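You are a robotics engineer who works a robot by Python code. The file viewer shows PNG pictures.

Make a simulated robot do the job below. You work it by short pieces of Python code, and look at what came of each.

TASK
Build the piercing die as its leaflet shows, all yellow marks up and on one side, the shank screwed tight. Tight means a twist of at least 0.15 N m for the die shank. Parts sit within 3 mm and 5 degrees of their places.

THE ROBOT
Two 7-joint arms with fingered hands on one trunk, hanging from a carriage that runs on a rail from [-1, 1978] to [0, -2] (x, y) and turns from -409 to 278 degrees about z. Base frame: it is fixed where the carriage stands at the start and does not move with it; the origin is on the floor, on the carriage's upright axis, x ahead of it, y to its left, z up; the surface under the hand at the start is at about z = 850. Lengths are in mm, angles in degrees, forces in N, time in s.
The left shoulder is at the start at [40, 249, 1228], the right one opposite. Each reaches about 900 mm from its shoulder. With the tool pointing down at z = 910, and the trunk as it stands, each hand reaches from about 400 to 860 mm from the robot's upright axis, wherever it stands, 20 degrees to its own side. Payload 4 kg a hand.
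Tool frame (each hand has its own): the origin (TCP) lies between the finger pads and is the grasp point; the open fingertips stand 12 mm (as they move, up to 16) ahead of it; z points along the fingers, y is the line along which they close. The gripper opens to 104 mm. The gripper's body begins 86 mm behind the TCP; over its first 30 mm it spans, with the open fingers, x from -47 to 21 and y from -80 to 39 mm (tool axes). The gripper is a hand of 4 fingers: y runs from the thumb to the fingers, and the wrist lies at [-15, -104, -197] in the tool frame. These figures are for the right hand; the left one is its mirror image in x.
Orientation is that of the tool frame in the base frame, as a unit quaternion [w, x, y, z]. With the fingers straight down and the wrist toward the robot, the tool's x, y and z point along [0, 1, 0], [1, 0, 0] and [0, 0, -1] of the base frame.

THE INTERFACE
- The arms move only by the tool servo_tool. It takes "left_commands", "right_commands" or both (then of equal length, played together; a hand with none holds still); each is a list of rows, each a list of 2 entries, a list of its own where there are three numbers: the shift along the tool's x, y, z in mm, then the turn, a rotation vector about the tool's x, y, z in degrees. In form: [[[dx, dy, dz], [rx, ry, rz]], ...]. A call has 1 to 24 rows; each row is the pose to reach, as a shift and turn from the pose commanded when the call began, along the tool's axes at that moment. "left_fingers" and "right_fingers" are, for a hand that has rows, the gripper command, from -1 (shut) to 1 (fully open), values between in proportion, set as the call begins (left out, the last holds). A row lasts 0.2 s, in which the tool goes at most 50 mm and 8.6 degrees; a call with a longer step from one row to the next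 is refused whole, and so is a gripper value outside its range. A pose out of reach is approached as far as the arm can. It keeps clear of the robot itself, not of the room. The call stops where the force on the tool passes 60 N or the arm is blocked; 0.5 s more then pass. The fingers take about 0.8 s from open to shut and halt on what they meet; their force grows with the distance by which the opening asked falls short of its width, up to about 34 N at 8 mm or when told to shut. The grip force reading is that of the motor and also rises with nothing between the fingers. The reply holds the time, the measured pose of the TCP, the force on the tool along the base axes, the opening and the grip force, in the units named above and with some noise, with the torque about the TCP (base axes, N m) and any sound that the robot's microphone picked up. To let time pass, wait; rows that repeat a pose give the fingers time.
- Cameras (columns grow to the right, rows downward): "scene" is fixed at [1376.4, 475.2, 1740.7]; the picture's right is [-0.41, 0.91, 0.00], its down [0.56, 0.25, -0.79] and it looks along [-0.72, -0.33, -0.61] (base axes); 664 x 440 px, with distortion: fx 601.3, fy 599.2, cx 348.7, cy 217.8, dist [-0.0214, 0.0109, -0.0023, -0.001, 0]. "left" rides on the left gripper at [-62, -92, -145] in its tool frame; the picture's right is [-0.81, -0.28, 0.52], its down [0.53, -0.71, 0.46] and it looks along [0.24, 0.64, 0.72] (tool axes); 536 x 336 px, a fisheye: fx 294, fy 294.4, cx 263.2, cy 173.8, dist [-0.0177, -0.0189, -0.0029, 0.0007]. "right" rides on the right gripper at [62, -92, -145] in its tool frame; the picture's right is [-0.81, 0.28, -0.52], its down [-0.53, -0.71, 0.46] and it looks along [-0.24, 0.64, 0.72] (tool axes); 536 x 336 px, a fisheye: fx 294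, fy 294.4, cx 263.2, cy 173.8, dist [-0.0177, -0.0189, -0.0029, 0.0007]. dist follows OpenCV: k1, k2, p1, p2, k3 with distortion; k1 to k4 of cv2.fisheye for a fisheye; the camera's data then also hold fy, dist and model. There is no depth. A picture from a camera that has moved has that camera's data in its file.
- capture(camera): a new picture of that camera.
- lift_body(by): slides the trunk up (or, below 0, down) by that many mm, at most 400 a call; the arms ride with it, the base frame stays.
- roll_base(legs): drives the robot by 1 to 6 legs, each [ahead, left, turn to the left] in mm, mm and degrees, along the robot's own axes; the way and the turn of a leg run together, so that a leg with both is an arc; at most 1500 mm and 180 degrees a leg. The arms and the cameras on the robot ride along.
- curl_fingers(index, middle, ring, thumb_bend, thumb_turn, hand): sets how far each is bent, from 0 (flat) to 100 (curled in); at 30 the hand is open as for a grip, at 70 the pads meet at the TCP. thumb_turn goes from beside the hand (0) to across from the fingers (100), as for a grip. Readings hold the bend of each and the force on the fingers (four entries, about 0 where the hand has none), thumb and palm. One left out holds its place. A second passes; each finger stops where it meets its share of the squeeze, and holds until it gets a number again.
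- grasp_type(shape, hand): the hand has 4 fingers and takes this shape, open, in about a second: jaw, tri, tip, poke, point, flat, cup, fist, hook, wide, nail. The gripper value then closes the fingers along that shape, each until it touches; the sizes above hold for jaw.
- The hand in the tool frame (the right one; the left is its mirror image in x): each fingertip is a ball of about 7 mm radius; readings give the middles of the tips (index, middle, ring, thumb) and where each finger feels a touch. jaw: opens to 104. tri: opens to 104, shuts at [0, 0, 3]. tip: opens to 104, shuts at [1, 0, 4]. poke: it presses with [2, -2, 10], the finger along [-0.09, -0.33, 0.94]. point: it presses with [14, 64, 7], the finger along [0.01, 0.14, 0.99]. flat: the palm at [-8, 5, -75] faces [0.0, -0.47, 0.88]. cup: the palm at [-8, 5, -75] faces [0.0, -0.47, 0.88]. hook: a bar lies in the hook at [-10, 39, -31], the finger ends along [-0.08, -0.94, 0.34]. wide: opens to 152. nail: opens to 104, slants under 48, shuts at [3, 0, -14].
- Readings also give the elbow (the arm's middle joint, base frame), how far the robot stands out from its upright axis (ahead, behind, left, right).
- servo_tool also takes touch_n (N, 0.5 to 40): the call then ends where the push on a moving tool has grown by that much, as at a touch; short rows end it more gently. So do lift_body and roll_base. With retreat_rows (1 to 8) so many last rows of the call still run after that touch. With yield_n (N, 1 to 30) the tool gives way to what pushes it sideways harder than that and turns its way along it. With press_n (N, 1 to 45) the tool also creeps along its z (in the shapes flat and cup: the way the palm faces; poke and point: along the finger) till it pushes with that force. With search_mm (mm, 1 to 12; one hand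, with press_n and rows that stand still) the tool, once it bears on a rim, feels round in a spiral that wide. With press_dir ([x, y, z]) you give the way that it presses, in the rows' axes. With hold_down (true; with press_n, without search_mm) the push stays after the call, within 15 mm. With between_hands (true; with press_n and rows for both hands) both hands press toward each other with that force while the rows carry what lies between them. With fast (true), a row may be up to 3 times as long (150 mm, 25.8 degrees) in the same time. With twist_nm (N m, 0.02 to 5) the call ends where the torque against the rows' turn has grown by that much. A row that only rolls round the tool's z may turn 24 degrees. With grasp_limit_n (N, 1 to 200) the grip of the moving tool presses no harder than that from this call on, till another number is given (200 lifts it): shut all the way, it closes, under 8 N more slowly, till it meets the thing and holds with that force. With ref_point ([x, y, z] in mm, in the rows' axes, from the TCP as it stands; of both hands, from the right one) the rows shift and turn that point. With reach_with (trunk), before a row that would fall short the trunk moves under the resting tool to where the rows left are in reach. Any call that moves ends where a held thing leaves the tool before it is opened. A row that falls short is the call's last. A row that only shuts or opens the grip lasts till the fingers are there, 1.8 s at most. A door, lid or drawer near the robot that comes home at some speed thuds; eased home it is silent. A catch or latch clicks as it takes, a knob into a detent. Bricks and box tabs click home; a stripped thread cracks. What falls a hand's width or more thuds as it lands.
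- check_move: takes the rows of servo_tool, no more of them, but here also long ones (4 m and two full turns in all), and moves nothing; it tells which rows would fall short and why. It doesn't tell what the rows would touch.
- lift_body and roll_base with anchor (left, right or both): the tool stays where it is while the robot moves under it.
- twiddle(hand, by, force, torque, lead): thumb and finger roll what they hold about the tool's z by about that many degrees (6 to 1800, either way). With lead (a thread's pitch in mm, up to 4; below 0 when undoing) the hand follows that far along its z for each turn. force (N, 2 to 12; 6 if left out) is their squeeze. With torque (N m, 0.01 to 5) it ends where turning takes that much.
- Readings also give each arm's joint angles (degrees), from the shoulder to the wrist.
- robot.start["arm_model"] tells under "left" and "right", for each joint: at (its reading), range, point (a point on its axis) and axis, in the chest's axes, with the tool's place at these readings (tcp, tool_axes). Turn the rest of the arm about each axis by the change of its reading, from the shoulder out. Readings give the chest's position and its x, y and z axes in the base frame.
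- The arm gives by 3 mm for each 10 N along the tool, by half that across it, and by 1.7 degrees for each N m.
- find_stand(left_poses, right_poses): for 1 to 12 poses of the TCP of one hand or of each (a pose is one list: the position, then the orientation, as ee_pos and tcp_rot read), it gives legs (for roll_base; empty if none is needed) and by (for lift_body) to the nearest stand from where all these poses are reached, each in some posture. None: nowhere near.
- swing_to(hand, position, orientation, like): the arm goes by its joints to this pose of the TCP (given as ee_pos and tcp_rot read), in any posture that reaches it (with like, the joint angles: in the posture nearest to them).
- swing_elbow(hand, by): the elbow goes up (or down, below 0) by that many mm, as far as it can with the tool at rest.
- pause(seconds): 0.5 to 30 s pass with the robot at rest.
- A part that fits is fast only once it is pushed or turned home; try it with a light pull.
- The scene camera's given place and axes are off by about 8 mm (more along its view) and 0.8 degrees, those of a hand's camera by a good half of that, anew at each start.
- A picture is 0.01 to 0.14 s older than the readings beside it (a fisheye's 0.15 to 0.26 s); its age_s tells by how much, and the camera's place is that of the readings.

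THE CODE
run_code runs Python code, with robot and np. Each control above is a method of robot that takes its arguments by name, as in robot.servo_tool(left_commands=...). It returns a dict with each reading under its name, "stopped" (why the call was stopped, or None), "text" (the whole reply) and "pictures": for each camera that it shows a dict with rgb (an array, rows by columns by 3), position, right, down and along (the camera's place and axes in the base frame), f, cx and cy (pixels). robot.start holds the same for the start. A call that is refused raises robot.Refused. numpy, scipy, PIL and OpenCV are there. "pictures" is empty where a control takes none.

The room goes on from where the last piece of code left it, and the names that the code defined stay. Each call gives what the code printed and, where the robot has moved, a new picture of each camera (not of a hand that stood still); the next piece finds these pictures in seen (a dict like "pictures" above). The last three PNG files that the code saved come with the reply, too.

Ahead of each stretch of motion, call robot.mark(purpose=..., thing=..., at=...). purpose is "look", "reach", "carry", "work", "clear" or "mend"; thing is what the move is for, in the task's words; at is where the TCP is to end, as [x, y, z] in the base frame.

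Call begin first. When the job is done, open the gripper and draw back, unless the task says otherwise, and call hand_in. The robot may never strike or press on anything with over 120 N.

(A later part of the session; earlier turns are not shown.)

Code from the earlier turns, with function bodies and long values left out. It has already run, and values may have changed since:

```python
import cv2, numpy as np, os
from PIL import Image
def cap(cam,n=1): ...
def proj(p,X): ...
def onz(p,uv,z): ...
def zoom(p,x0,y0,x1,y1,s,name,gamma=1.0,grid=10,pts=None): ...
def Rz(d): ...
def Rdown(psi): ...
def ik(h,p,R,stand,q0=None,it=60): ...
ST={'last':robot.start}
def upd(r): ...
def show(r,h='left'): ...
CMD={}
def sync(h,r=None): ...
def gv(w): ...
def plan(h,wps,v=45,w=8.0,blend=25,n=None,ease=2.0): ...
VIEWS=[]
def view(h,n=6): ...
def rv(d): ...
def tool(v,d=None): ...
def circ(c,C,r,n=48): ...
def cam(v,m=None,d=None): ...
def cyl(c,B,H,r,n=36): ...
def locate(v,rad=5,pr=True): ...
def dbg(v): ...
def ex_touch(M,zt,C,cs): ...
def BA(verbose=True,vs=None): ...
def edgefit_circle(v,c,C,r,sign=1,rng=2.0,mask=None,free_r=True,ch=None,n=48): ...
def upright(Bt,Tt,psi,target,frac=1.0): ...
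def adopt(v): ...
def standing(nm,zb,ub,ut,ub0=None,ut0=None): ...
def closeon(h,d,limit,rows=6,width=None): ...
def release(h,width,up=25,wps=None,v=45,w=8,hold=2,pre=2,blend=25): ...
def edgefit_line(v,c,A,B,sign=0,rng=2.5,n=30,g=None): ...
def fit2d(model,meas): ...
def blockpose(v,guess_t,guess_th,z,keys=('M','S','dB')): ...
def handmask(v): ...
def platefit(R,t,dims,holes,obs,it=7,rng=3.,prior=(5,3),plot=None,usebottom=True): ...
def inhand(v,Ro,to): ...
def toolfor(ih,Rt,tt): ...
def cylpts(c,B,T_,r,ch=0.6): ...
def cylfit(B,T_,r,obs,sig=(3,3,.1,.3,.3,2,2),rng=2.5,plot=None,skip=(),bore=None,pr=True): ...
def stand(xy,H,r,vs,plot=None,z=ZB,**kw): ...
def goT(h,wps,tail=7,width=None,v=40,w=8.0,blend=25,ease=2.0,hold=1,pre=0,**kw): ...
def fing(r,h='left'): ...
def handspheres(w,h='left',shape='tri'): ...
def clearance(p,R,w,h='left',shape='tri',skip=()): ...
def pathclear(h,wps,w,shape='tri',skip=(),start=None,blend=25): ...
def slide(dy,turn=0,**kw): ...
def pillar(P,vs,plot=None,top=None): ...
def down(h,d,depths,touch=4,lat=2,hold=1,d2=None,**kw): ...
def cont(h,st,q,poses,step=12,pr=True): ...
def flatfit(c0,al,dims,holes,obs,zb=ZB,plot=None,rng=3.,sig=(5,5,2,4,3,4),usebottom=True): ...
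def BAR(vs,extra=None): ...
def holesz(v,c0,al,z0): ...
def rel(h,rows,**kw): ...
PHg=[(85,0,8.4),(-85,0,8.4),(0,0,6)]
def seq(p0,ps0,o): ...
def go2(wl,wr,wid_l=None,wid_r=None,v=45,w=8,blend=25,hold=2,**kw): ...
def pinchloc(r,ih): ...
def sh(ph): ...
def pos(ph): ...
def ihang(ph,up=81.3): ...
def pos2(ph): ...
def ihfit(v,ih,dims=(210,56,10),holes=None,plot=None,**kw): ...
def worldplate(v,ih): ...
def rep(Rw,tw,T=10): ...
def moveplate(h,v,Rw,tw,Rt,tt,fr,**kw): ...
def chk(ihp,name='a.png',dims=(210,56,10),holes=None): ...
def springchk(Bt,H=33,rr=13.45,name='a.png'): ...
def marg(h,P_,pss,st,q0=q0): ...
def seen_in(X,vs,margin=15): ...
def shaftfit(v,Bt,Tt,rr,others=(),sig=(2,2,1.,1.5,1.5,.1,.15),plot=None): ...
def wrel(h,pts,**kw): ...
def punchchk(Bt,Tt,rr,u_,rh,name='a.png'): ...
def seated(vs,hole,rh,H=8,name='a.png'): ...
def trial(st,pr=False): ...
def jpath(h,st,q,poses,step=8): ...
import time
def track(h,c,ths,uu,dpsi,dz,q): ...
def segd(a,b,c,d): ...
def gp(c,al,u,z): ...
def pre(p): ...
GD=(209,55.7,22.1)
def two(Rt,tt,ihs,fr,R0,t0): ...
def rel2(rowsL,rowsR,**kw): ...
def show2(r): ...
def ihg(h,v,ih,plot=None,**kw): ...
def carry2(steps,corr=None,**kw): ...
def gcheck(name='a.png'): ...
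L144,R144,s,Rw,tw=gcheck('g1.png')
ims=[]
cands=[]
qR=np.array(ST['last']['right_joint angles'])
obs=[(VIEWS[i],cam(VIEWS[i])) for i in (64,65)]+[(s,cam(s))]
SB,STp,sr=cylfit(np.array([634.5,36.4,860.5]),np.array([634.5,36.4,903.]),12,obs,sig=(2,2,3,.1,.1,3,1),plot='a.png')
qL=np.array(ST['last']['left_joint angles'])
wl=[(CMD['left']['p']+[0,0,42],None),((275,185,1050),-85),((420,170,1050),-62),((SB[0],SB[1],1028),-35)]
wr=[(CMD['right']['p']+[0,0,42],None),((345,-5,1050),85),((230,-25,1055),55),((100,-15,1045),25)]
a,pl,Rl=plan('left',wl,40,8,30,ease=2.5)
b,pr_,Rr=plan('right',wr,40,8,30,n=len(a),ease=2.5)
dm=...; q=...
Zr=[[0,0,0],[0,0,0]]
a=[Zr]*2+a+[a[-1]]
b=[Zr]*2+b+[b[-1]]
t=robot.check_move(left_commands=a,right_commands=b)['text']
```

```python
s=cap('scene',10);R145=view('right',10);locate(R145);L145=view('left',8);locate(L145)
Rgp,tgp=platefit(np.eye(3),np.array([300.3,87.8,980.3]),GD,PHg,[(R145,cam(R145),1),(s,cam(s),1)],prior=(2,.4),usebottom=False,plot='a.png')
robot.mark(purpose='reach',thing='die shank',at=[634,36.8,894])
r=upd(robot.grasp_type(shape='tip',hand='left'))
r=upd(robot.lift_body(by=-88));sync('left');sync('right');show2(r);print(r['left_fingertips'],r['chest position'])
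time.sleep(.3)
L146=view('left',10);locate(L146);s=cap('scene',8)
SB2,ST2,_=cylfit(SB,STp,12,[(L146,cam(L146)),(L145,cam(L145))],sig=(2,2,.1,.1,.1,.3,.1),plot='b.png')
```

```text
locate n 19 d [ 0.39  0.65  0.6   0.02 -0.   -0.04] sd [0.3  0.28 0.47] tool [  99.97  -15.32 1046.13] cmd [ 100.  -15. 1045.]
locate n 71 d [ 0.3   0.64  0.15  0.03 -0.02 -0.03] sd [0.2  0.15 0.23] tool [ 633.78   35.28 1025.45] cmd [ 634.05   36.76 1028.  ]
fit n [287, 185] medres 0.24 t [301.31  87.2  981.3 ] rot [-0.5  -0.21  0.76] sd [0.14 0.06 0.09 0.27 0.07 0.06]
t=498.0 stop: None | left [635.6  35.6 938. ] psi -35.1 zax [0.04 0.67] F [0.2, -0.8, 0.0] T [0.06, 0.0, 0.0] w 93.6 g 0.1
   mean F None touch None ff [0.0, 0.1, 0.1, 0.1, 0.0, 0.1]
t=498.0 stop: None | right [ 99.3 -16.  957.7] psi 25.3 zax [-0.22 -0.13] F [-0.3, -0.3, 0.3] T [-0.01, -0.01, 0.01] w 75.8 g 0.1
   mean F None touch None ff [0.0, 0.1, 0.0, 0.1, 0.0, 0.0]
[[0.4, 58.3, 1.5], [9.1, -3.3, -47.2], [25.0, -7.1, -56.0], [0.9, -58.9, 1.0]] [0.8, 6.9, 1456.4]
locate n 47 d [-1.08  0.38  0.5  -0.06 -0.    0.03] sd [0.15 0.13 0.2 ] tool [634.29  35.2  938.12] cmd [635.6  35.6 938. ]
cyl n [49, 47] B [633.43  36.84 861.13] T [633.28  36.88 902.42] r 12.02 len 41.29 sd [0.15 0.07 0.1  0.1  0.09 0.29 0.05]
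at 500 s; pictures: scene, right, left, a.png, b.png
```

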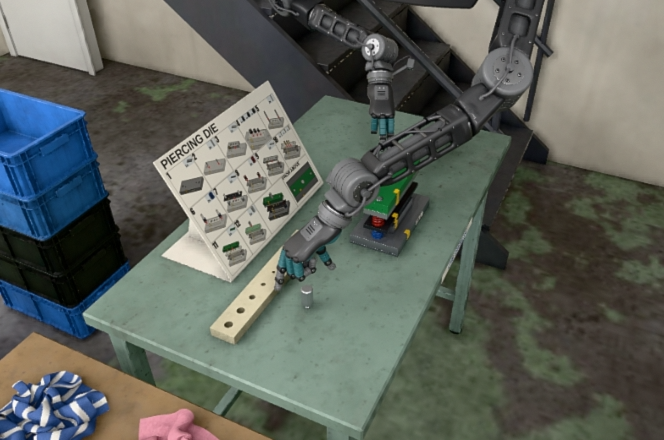

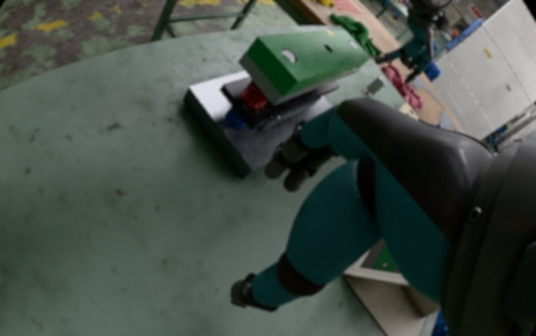

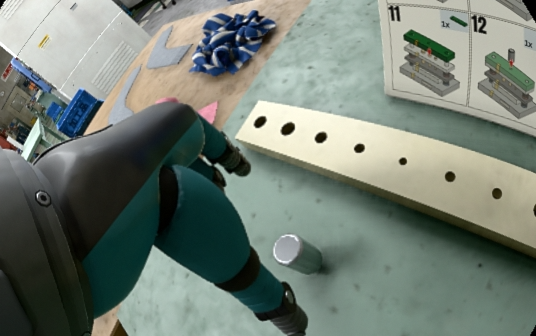

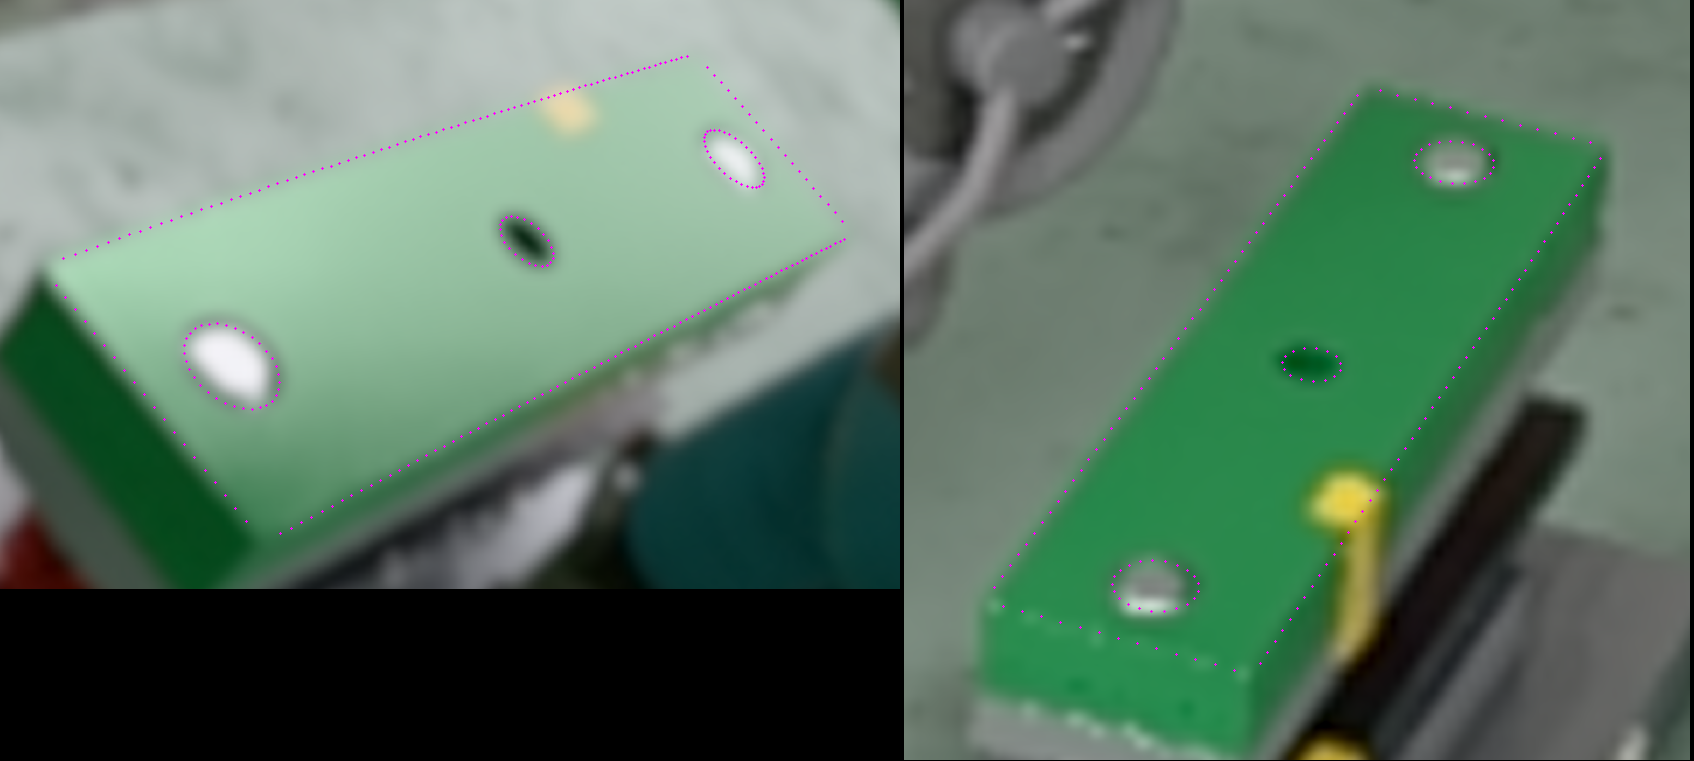

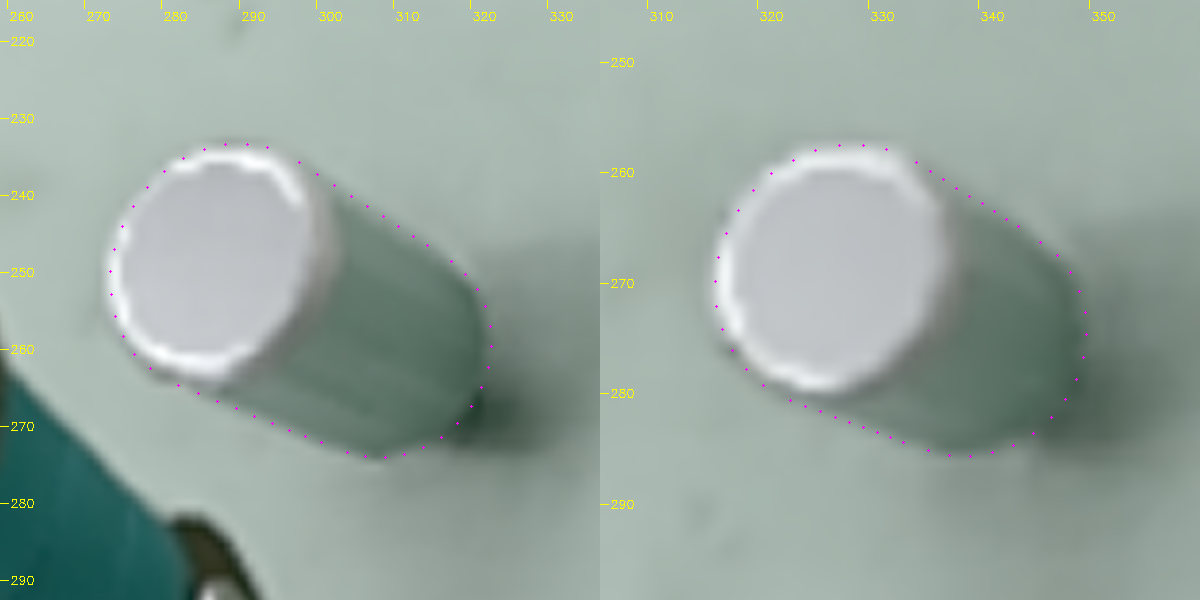

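```python
adopt(L146)
r=goT('left',[((633.4,36.9,894),-35)],tail=7,width=46,v=18,hold=2)
L147=view('left',10);locate(L147);s=cap('scene',8)
B_,T_,_=cylfit(SB2,ST2,12,[(L147,cam(L147))],sig=(2,2,.05,.05,.05,.1,.1),plot='b.png')
p,R=tool(L147);print('in tool',R.T@(B_-p),R.T@(T_-p),r['left_fingertips'])
```

```text
t=504.2 stop: None | left [631.8  36.1 893.1] psi -35.2 zax [-0.31 -0.16] F [0.5, -0.1, 0.1] T [-0.03, -0.01, 0.03] w 44.9 g 0.0
locate n 13 d [ 0.37  0.52  0.59 -0.01 -0.01 -0.  ] sd [0.25 0.2  0.27] tool [632.52  35.91 893.65] cmd [633.4  36.9 894. ]
cyl n [40] B [633.98  36.89 861.13] T [633.83  36.93 902.41] r 12.14 len 41.28 sd [0.13 0.06 0.05 0.05 0.05 0.1  0.06]
in tool [ 1.85  0.68 32.51] [ 1.52  0.47 -8.77] [[0.3, 30.0, 4.2], [9.1, -3.3, -47.2], [24.5, -7.1, -54.4], [0.2, -31.0, 3.1]]
at 504 s; pictures: scene, left, b.png
```

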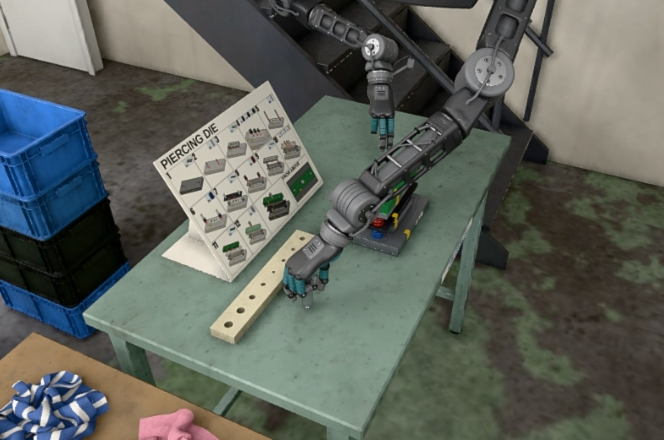

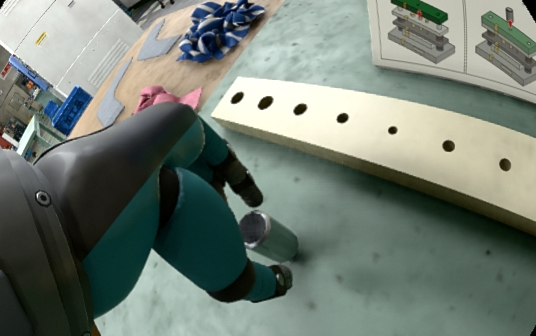

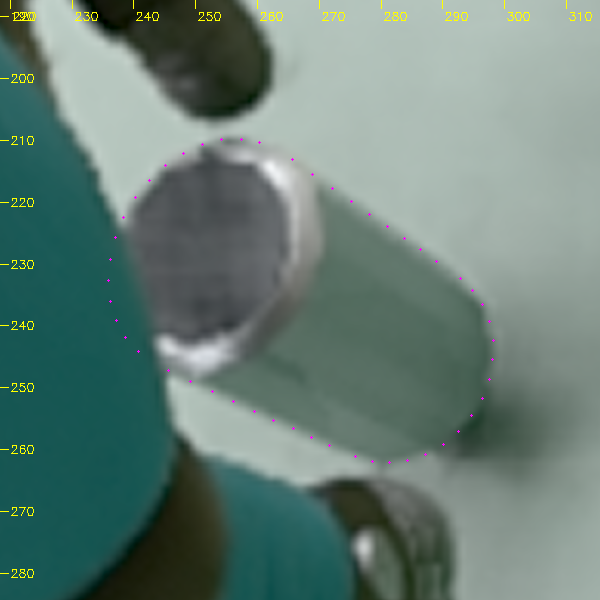

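```python
r=closeon('left',(1.3,1.0,0),7.5,rows=7)
L148=view('left',10);locate(L148)
B_,T_,_=cylfit(SB2,ST2,12,[(L148,cam(L148))],sig=(2,2,.05,1,1,.1,.1),plot='b.png')
p,R=tool(L148);print('in tool',R.T@(B_-p),R.T@(T_-p))
```

```text
t=506.1 stop: None | left [634.5  36.7 891.7] psi -35.2 zax [-0.31 -0.16] F [0.1, -0.9, 0.0] T [0.01, -0.02, 0.0] w 21.4 g 7.8
  tips [[-1.2, 15.8, 4.0], [8.9, -4.2, -50.6], [25.4, -7.1, -59.0], [0.2, -19.4, 3.0]] ff [7.0, 0.0, 0.1, 0.0, 6.8, 0.1] touch [[-0.7, 10.8, 3.3], None, None, [-0.3, -13.1, 3.3]]
locate n 20 d [0.49 0.44 0.76 0.02 0.   0.01] sd [0.21 0.19 0.24] tool [634.39  36.65 893.12] cmd [634.96  37.39 894.  ]
cyl n [26] B [634.08  36.33 861.13] T [632.3   37.51 902.37] r 12.04 len 41.29 sd [0.27 0.2  0.05 0.48 0.27 0.1  0.11]
in tool [-0.23  0.02 31.99] [-0.56 -2.24 -9.23]
at 506 s; pictures: scene, left, b.png
```

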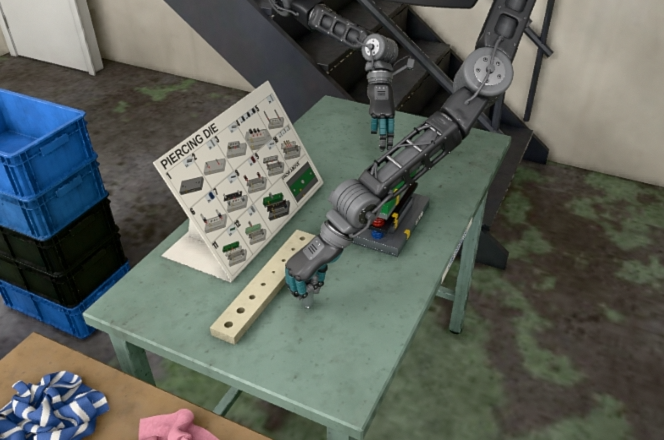

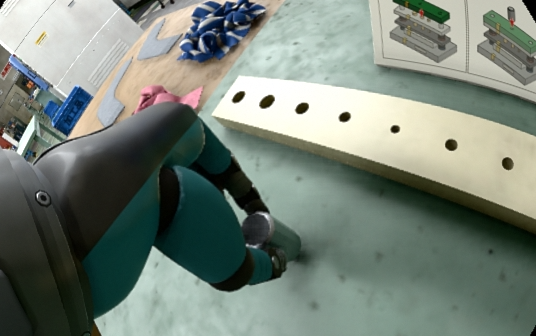

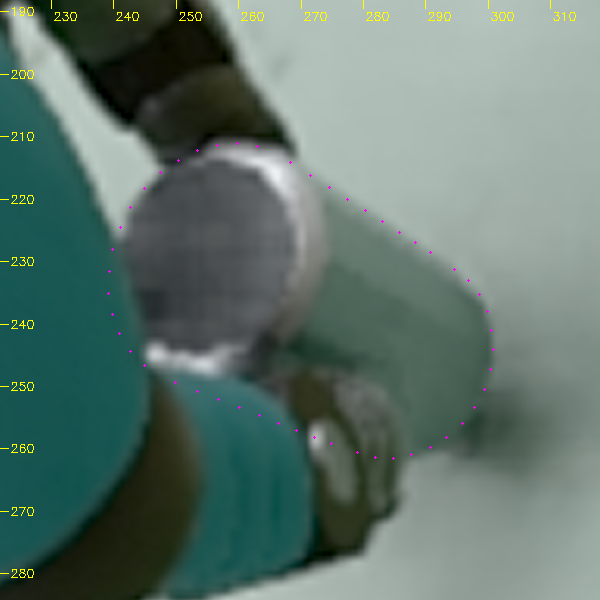

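```python
robot.mark(purpose='carry',thing='die shank',at=[300.3,87.8,1025])
Bs=np.array([-.23,-.3,32.]);Ts=np.array([-.5,-1.8,-9.25])
r=upd(robot.lift_body(by=88));sync('left');sync('right');show(r,'left');print(r.get('left_touch'),r['left_fingertips'])
time.sleep(.3)
L149=view('left',10);locate(L149);s=cap('scene',10)
p,R=tool(L149)
B_,T_,_=cylfit(p+R@Bs,p+R@Ts,12.03,[(L149,cam(L149)),(s,cam(s))],sig=(2,2,1,2,2,.05,.05),plot='b.png')
print('in tool',R.T@(B_-p),R.T@(T_-p))
B_,T_,_=cylfit(p+R@Bs,p+R@Ts,12.03,[(L149,cam(L149))],sig=(2,2,.5,2,2,.05,.05))
print('in tool',R.T@(B_-p),R.T@(T_-p))
```

```text
t=507.8 stop: None | left [634.4  36.1 979.3] psi -35.2 zax [-0.31 -0.16] F [-0.1, 0.0, -2.3] T [0.01, -0.01, -0.02] w 19.3 g 7.6
[[-0.1, 11.5, 4.3], None, None, [0.1, -13.8, 2.6]] [[0.5, 15.2, 4.1], [9.2, -1.8, -57.7], [25.1, -5.5, -66.2], [0.2, -19.4, 3.0]]
locate n 50 d [ 0.47  0.14  1.6   0.03 -0.01  0.03] sd [0.17 0.15 0.21] tool [634.63  36.27 981.51] cmd [634.4  36.1 979.3]
cyl n [28, 38] B [634.02  36.47 948.92] T [633.47  37.77 990.17] r 12.06 len 41.28 sd [0.17 0.13 0.25 0.38 0.25 0.05 0.05]
in tool [ 0.   -0.53 32.6 ] [ 0.51 -1.82 -8.66]
cyl n [28] B [633.74  36.47 949.63] T [632.63  37.63 990.88] r 12.04 len 41.28 sd [0.3  0.15 0.51 0.43 0.26 0.05 0.05]
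in tool [-0.16 -0.76 31.88] [-0.1  -2.44 -9.36]
at 508 s; pictures: scene, right, left, b.png
```

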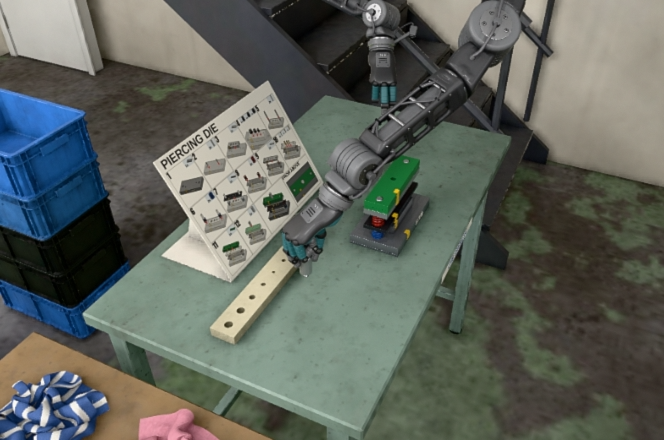

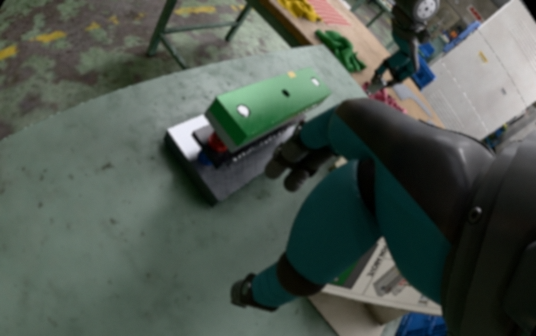

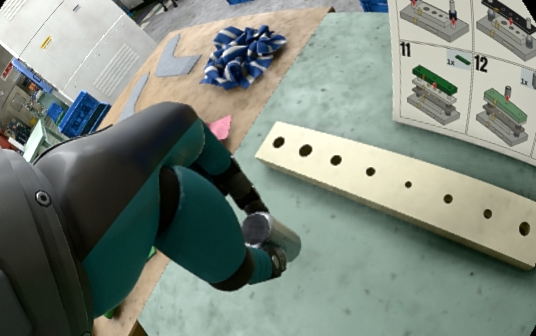

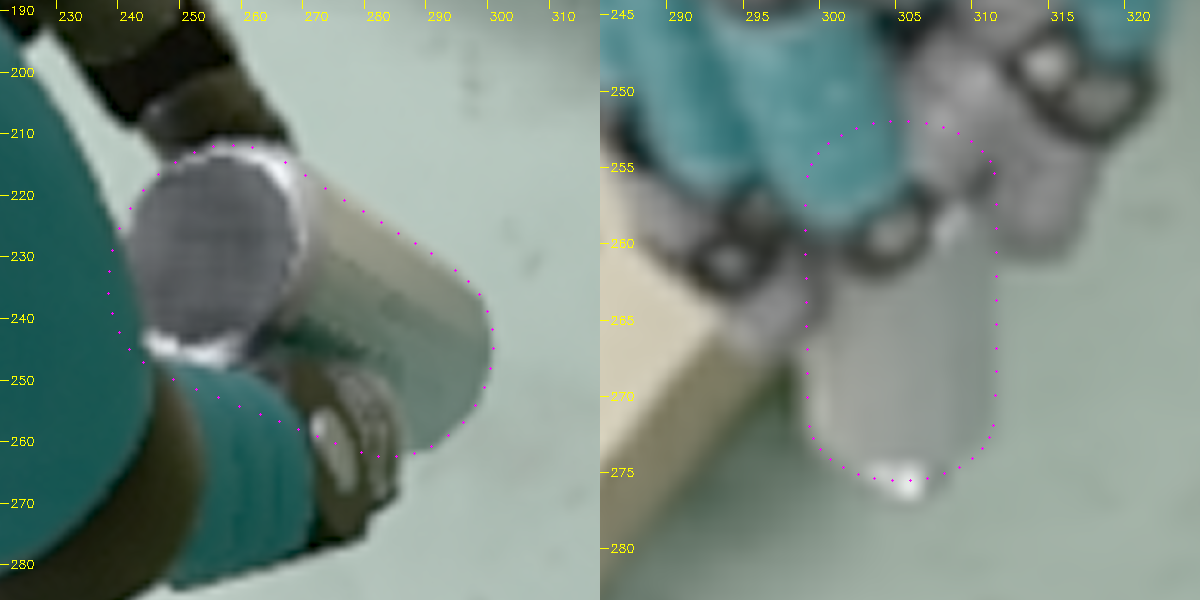

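```python
adopt(L149)
Bs=np.array([0,-.55,32.5]);Ts=np.array([.3,-1.9,-8.8]);ax=(Bs-Ts)/np.linalg.norm(Bs-Ts);Ks=Bs+10.6*ax
pg,Rg=upright(Ks,Ts,-60,(300.6,87.6,984.8),frac=.9);print(pg)
r=goT('left',[((520,55,1046),-42),((pg[0],pg[1],1046),Rg),(pg,Rg)],tail=6,v=38,hold=2,blend=20,grasp_limit_n=9)
def shankchk(name='a.png',fit=True):
    vL=view('left',10);locate(vL);vR=view('right',10);locate(vR);s=cap('scene',12)
    p,R=tool(vL);out={}
    for nm,v in (('left',vL),('right',vR),('scene',s)):
        Rq,tq=platefit(np.eye(3),np.array([300.6,87.6,980.6]),GD,PHg[:2],[(v,cam(v),1)],prior=(1.,.2),usebottom=False);out[nm]=tq
    B,T=p+R@Bs,p+R@Ts
    if fit: B,T,_=cylfit(B,T,12.03,[(vL,cam(vL)),(s,cam(s)),(vR,cam(vR))],sig=(1.5,1.5,.5,1,1,.05,.05));print('in tool',R.T@(B-p),R.T@(T-p))
    K=B+10.6*(B-T)/np.linalg.norm(B-T);print('stub tip',K,'lean',np.degrees((T-B)[:2]/41.3));ims=[]
    for nm,v,hw in (('left',vL,42),('right',vR,24),('scene',s,17)):
        c=cam(v);pts=np.vstack([circ(c,K,5.9,20),circ(c,out[nm],6.2,28),circ(c,B,12,30),circ(c,T,12,30)]);q=proj(c,out[nm]+[0,0,22])
        ims.append(zoom(v,q[0]-hw,q[1]-hw,q[0]+hw,q[1]+hw,621/2/hw,None,gamma=.7,pts=pts)[:620,:620])
    Image.fromarray(np.hstack(ims)).save(name);return vL,vR,s,B,T,K,out
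L150,R150,s,B_,T_,K_,out=shankchk();print(r['left_joint angles'],r["left joints allow a turn about the tool's z of"])
```

```text
[ 301.16   86.22 1027.87]
t=511.2 stop: None | left [ 301.3   87.1 1026.7] psi -59.6 zax [-0.4   1.91] F [0.0, -0.2, -2.0] T [0.01, 0.03, 0.0] w 20.1 g 8.8
locate n 107 d [ 0.28 -0.14  0.37  0.02 -0.08  0.03] sd [0.18 0.2  0.15] tool [ 301.54   86.   1026.69] cmd [ 301.16   86.22 1027.87]
locate n 19 d [ 0.92 -0.13  1.22  0.01 -0.01 -0.05] sd [0.3  0.29 0.49] tool [ 100.06  -15.29 1046.27] cmd [  99.   -16.1 1045. ]
fit n [158] medres 0.26 t [300.82  89.57 988.06] rot [-0.05  0.86  0.07] sd [0.08 0.07 0.42 0.21 0.4  0.07]
fit n [230] medres 0.29 t [302.36  87.76 979.45] rot [0.01 0.18 1.  ] sd [0.86 0.24 0.66 0.19 0.14 0.11]
fit n [158] medres 0.15 t [300.61  86.68 980.55] rot [ 0.03 -0.14  0.65] sd [0.8  0.33 0.59 0.19 0.14 0.14]
cyl n [28, 47, 45] B [300.1   87.41 995.91] T [ 298.01   87.62 1037.19] r 12.06 len 41.33 sd [0.22 0.14 0.18 0.38 0.23 0.05 0.05]
in tool [-0.87 -1.04 30.82] [ -2.1   -3.5  -10.42]
stub tip [300.64  87.36 985.32] lean [-2.9   0.29]
[29.2, 48.2, -82.4, 117.2, 26.1, -41.2, 15.7] [230.0, -150.0]
at 511 s; pictures: scene, left, a.png
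```

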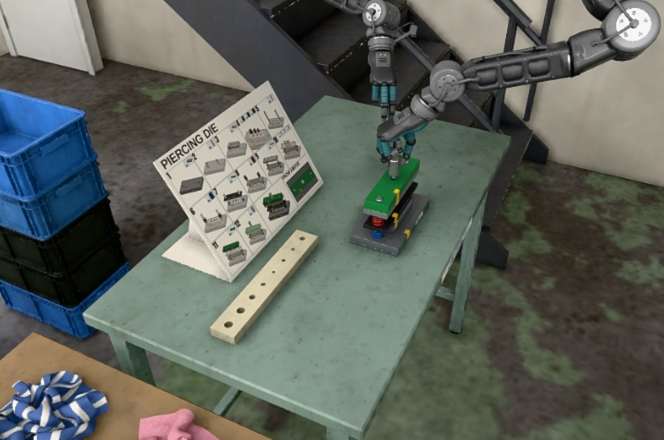

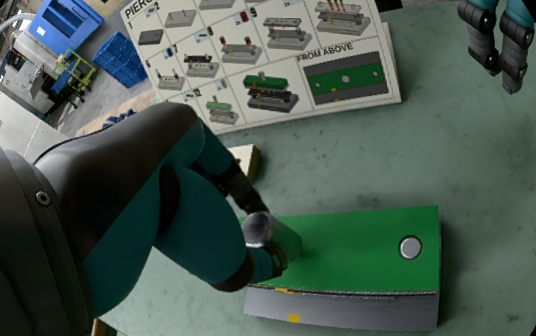

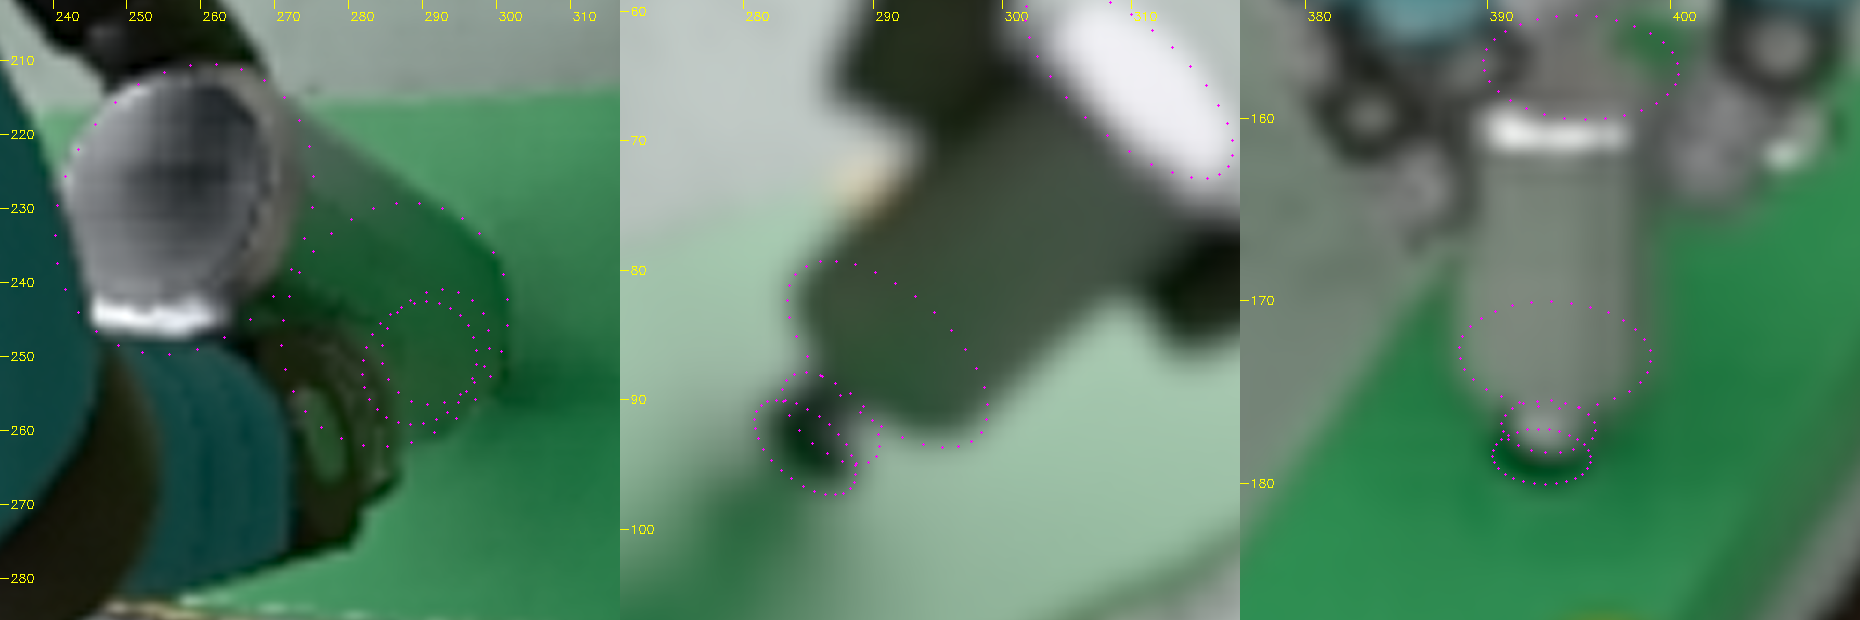

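```python
p,R=tool(L150)
xg=flatfit((300.6,87.6),0.,(209.5,55.8,22),PHg[:2],[(L150,cam(L150),1)],zb=958.5,plot='a.png',sig=(1.5,1.5,.5,.5,.3,.1),usebottom=False)
B_,T_,_=cylfit(p+R@Bs,p+R@Ts,12.03,[(L150,cam(L150)),(s,cam(s))],sig=(1.5,1.5,.3,1,1,.05,.05),plot='b.png');print('in tool',R.T@(B_-p),R.T@(T_-p))
a=zoom(L149,230,200,310,280,8,None,gamma=.7);b=zoom(L150,230,200,310,280,8,None,gamma=.7);Image.fromarray(np.hstack([a,b])).save('c.png')
print(ST['last']['left_touch'],ST['last']['left_fingertips'])
```

```text
flat n [131] c [302.39  88.38] al 0.94 dims [212.83  57.83  21.99] sd [0.16 0.06 0.06 0.36 0.1  0.1 ]
cyl n [28, 50] B [300.3  87.2 994.3] T [ 299.6    86.8  1035.62] r 12.00 len 41.33 sd [0.24 0.22 0.22 0.41 0.33 0.05 0.06]
in tool [-0.82 -0.71 32.42] [-1.17 -1.94 -8.89]
[[-0.9, 10.7, 3.9], None, None, [-0.4, -13.8, 3.5]] [[-1.5, 15.1, 4.7], [9.8, -1.8, -58.7], [25.1, -3.4, -67.0], [-0.7, -19.0, 3.8]]
at 511 s; pictures: a.png, b.png, c.png
```

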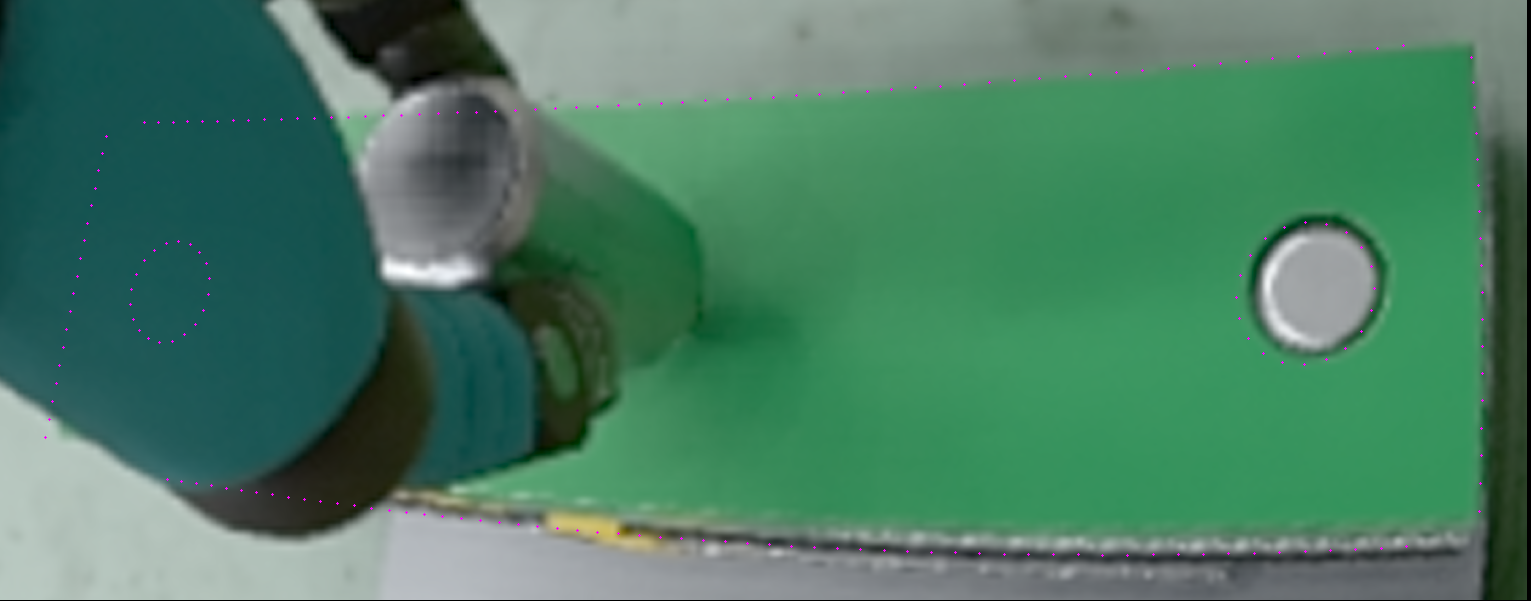

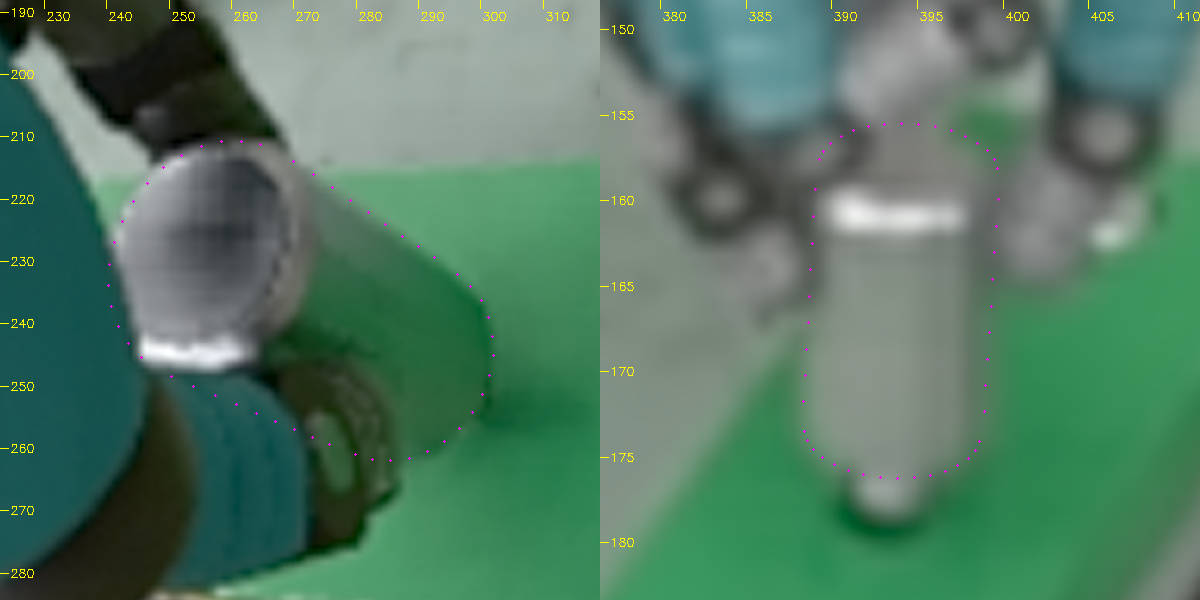

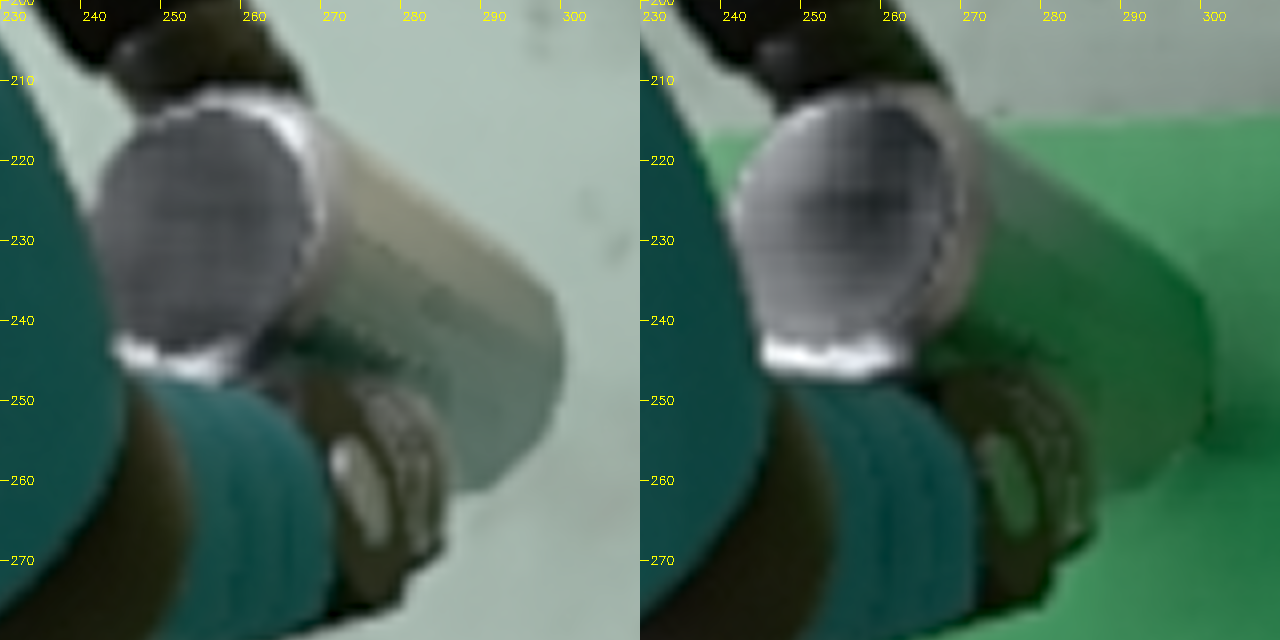

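```python
c=cam(L150);g=L150['rgbf']
gm=g[...,1]/(g.sum(2)+1e-6)
# far edge: greenness transition in columns
pts=[]
for u in list(range(300,436,8)):
    col=g[198:226,u].mean(1);rr=g[198:226,u,0];k=np.argmin(np.diff(rr));d=np.diff(rr)[k-1:k+2];w=d/d.sum()
    pts.append((u,198+k+.5+w@[-1,0,1]))
W=np.array([onz(c,np.array(q),980.2) for q in pts]).reshape(len(pts),-1);pf=np.polyfit(W[:,0],W[:,1],1);print('far edge y at 215,300',np.polyval(pf,[215,300.5]),np.degrees(pf[0]))
# pillar hole: non-green blob
sub=gm[228:268,390:432];m=np.clip((.50-sub)/.08,0,1);yy,xx=np.mgrid[228:268,390:432]
Wb=np.array([onz(c,np.array([x_,y_],float),980.3) for x_,y_ in zip(xx[m>.5],yy[m>.5])]).reshape(-1,3);print('pillar B',Wb.mean(0),(Wb.max(0)+Wb.min(0))/2,Wb.max(0)-Wb.min(0))
g=s['rgbf']
print(np.round(g[174:182,388:399,1]));print(np.round(g[174:182,388:399,0]))
cs=cam(s);print(proj(cs,np.array([300.5,87.3,983.7])),proj(cs,np.array([300.6,87.,980.5])))
```

```text
far edge y at 215,300 [58.27 59.27] 0.6668483658698561
pillar B [216.1   86.52 980.3 ] [216.17  86.72 980.3 ] [14.49 14.88  0.  ]
[[ 87.  97. 103. 103. 102.  99.  98.  92.  85.  84.  73.]
 [ 83.  88.  96.  95.  99.  96.  96.  89.  82.  79.  72.]
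 [ 85.  82.  82.  72.  99. 103.  97.  82.  69.  70.  70.]
 [ 90.  84.  74.  61. 105. 120. 101.  74.  60.  66.  72.]
 [ 92.  86.  67.  46.  63.  82.  78.  61.  61.  67.  73.]
 [ 94.  89.  78.  55.  39.  43.  46.  53.  71.  76.  79.]
 [ 94.  90.  90.  86.  73.  65.  67.  77.  84.  84.  84.]
 [ 96.  92.  94.  96.  95.  93.  92.  92.  89.  88.  88.]]
[[ 32.  59.  79.  86.  88.  86.  86.  78.  71.  66.  45.]
 [ 21.  39.  63.  74.  84.  84.  84.  75.  64.  53.  33.]
 [ 16.  22.  37.  44.  83.  92.  86.  66.  44.  32.  20.]
 [ 17.  18.  21.  26.  87. 107.  87.  52.  25.  17.  12.]
 [ 16.  15.   7.   4.  36.  61.  55.  28.  14.   9.   8.]
 [ 17.  16.  12.   1.   0.   5.   6.   5.  12.  10.  10.]
 [ 16.  13.  16.  19.  12.   8.   9.  14.  15.  12.  11.]
 [ 17.  13.  15.  20.  21.  21.  20.  19.  15.  13.  12.]]
[393.26 177.43] [393.05 178.57]
at 511 s; pictures: none, as the robot has not moved
```

```python
Bs=np.array([-.8,-.7,32.4]);Ts=np.array([-1.1,-1.9,-8.9])
r=down('left',(.5,-.2),[1.5,3,4,5,6,7,8,9,10,11,12],touch=2.5,lat=1,hold=1)
def shankchk(name='a.png'):
    vL=view('left',10);locate(vL);vR=view('right',10);vR['d']=R150['d'];vR['tp']=R150['tp'];s=cap('scene',12)
    p,R=tool(vL);B,T=p+R@Bs,p+R@Ts
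    B,T,_=cylfit(B,T,12.03,[(vL,cam(vL)),(s,cam(s))],sig=(1.5,1.5,2,1.5,1.5,.05,.05));print('in tool',R.T@(B-p),R.T@(T-p))
    K=B+10.6*(B-T)/np.linalg.norm(B-T);print('stub tip',K,'lean',np.degrees((T-B)[:2]/41.3));ims=[]
    for nm,v,hw in (('left',vL,42),('right',vR,24),('scene',s,17)):
        c=cam(v);pts=np.vstack([circ(c,B,12,30),circ(c,T,12,30)]);q=proj(c,np.array([300.6,87.3,1002]))
        ims.append(zoom(v,q[0]-hw,q[1]-hw,q[0]+hw,q[1]+hw,621/2/hw,None,gamma=.7,pts=pts)[:620,:620])
    Image.fromarray(np.hstack(ims)).save(name);return vL,vR,s,B,T,K
L151,R151,s,B_,T_,K_=shankchk();print(r['text'][-400:])
```

```text
t=512.9 stop: stopped in row 6 (left hand): the force on the tool changed by as much as was asked; the commanded pose now lies on the row's line, as far along as the tool got | left [ 300.3   86.  1025.1] psi -59.6 zax [-0.4   1.91] F [0.1, 0.5, -0.9] T [0.0, 0.02, -0.01] w 20.5 g 8.7
  tips [[-1.5, 15.1, 4.7], [9.8, -1.8, -58.7], [25.1, -3.4, -67.0], [-1.2, -19.0, 1.3]] touch [[-1.0, 11.5, 4.3], None, None, [-0.3, -12.0, 2.1]] ff [8.8, 0.1, 0.1, 0.0, 8.8, 0.0]
locate n 103 d [ 0.63  0.53 -0.64  0.02 -0.05  0.08] sd [0.18 0.2  0.15] tool [ 300.89   86.59 1023.93] cmd [ 300.3   86.  1025.1]
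cyl n [25, 48] B [299.14  88.07 993.14] T [ 297.9    87.87 1034.45] r 12.06 len 41.33 sd [0.29 0.23 0.32 0.5  0.35 0.05 0.06]
in tool [-1.08 -1.21 30.83] [ -1.82  -2.94 -10.46]
stub tip [299.46  88.12 982.54] lean [-1.73 -0.28]
.0]
trunk travel left (down, up): [-667.0, 96.0]
robot x, y, heading: [4.2, 10.3, 3.3]
stands out: [360.0, 200.0, 538.0, 479.0]
chest position: [0.6, 7.5, 1544.3]
chest axes: [[0.9983, 0.0579, 0.0], [-0.0579, 0.9983, 0.0], [0.0, 0.0, 1.0]]
stopped in row 6 (left hand): the force on the tool changed by as much as was asked; the commanded pose now lies on the row's line, as far along as the tool got
at 513 s; pictures: scene, a.png
```

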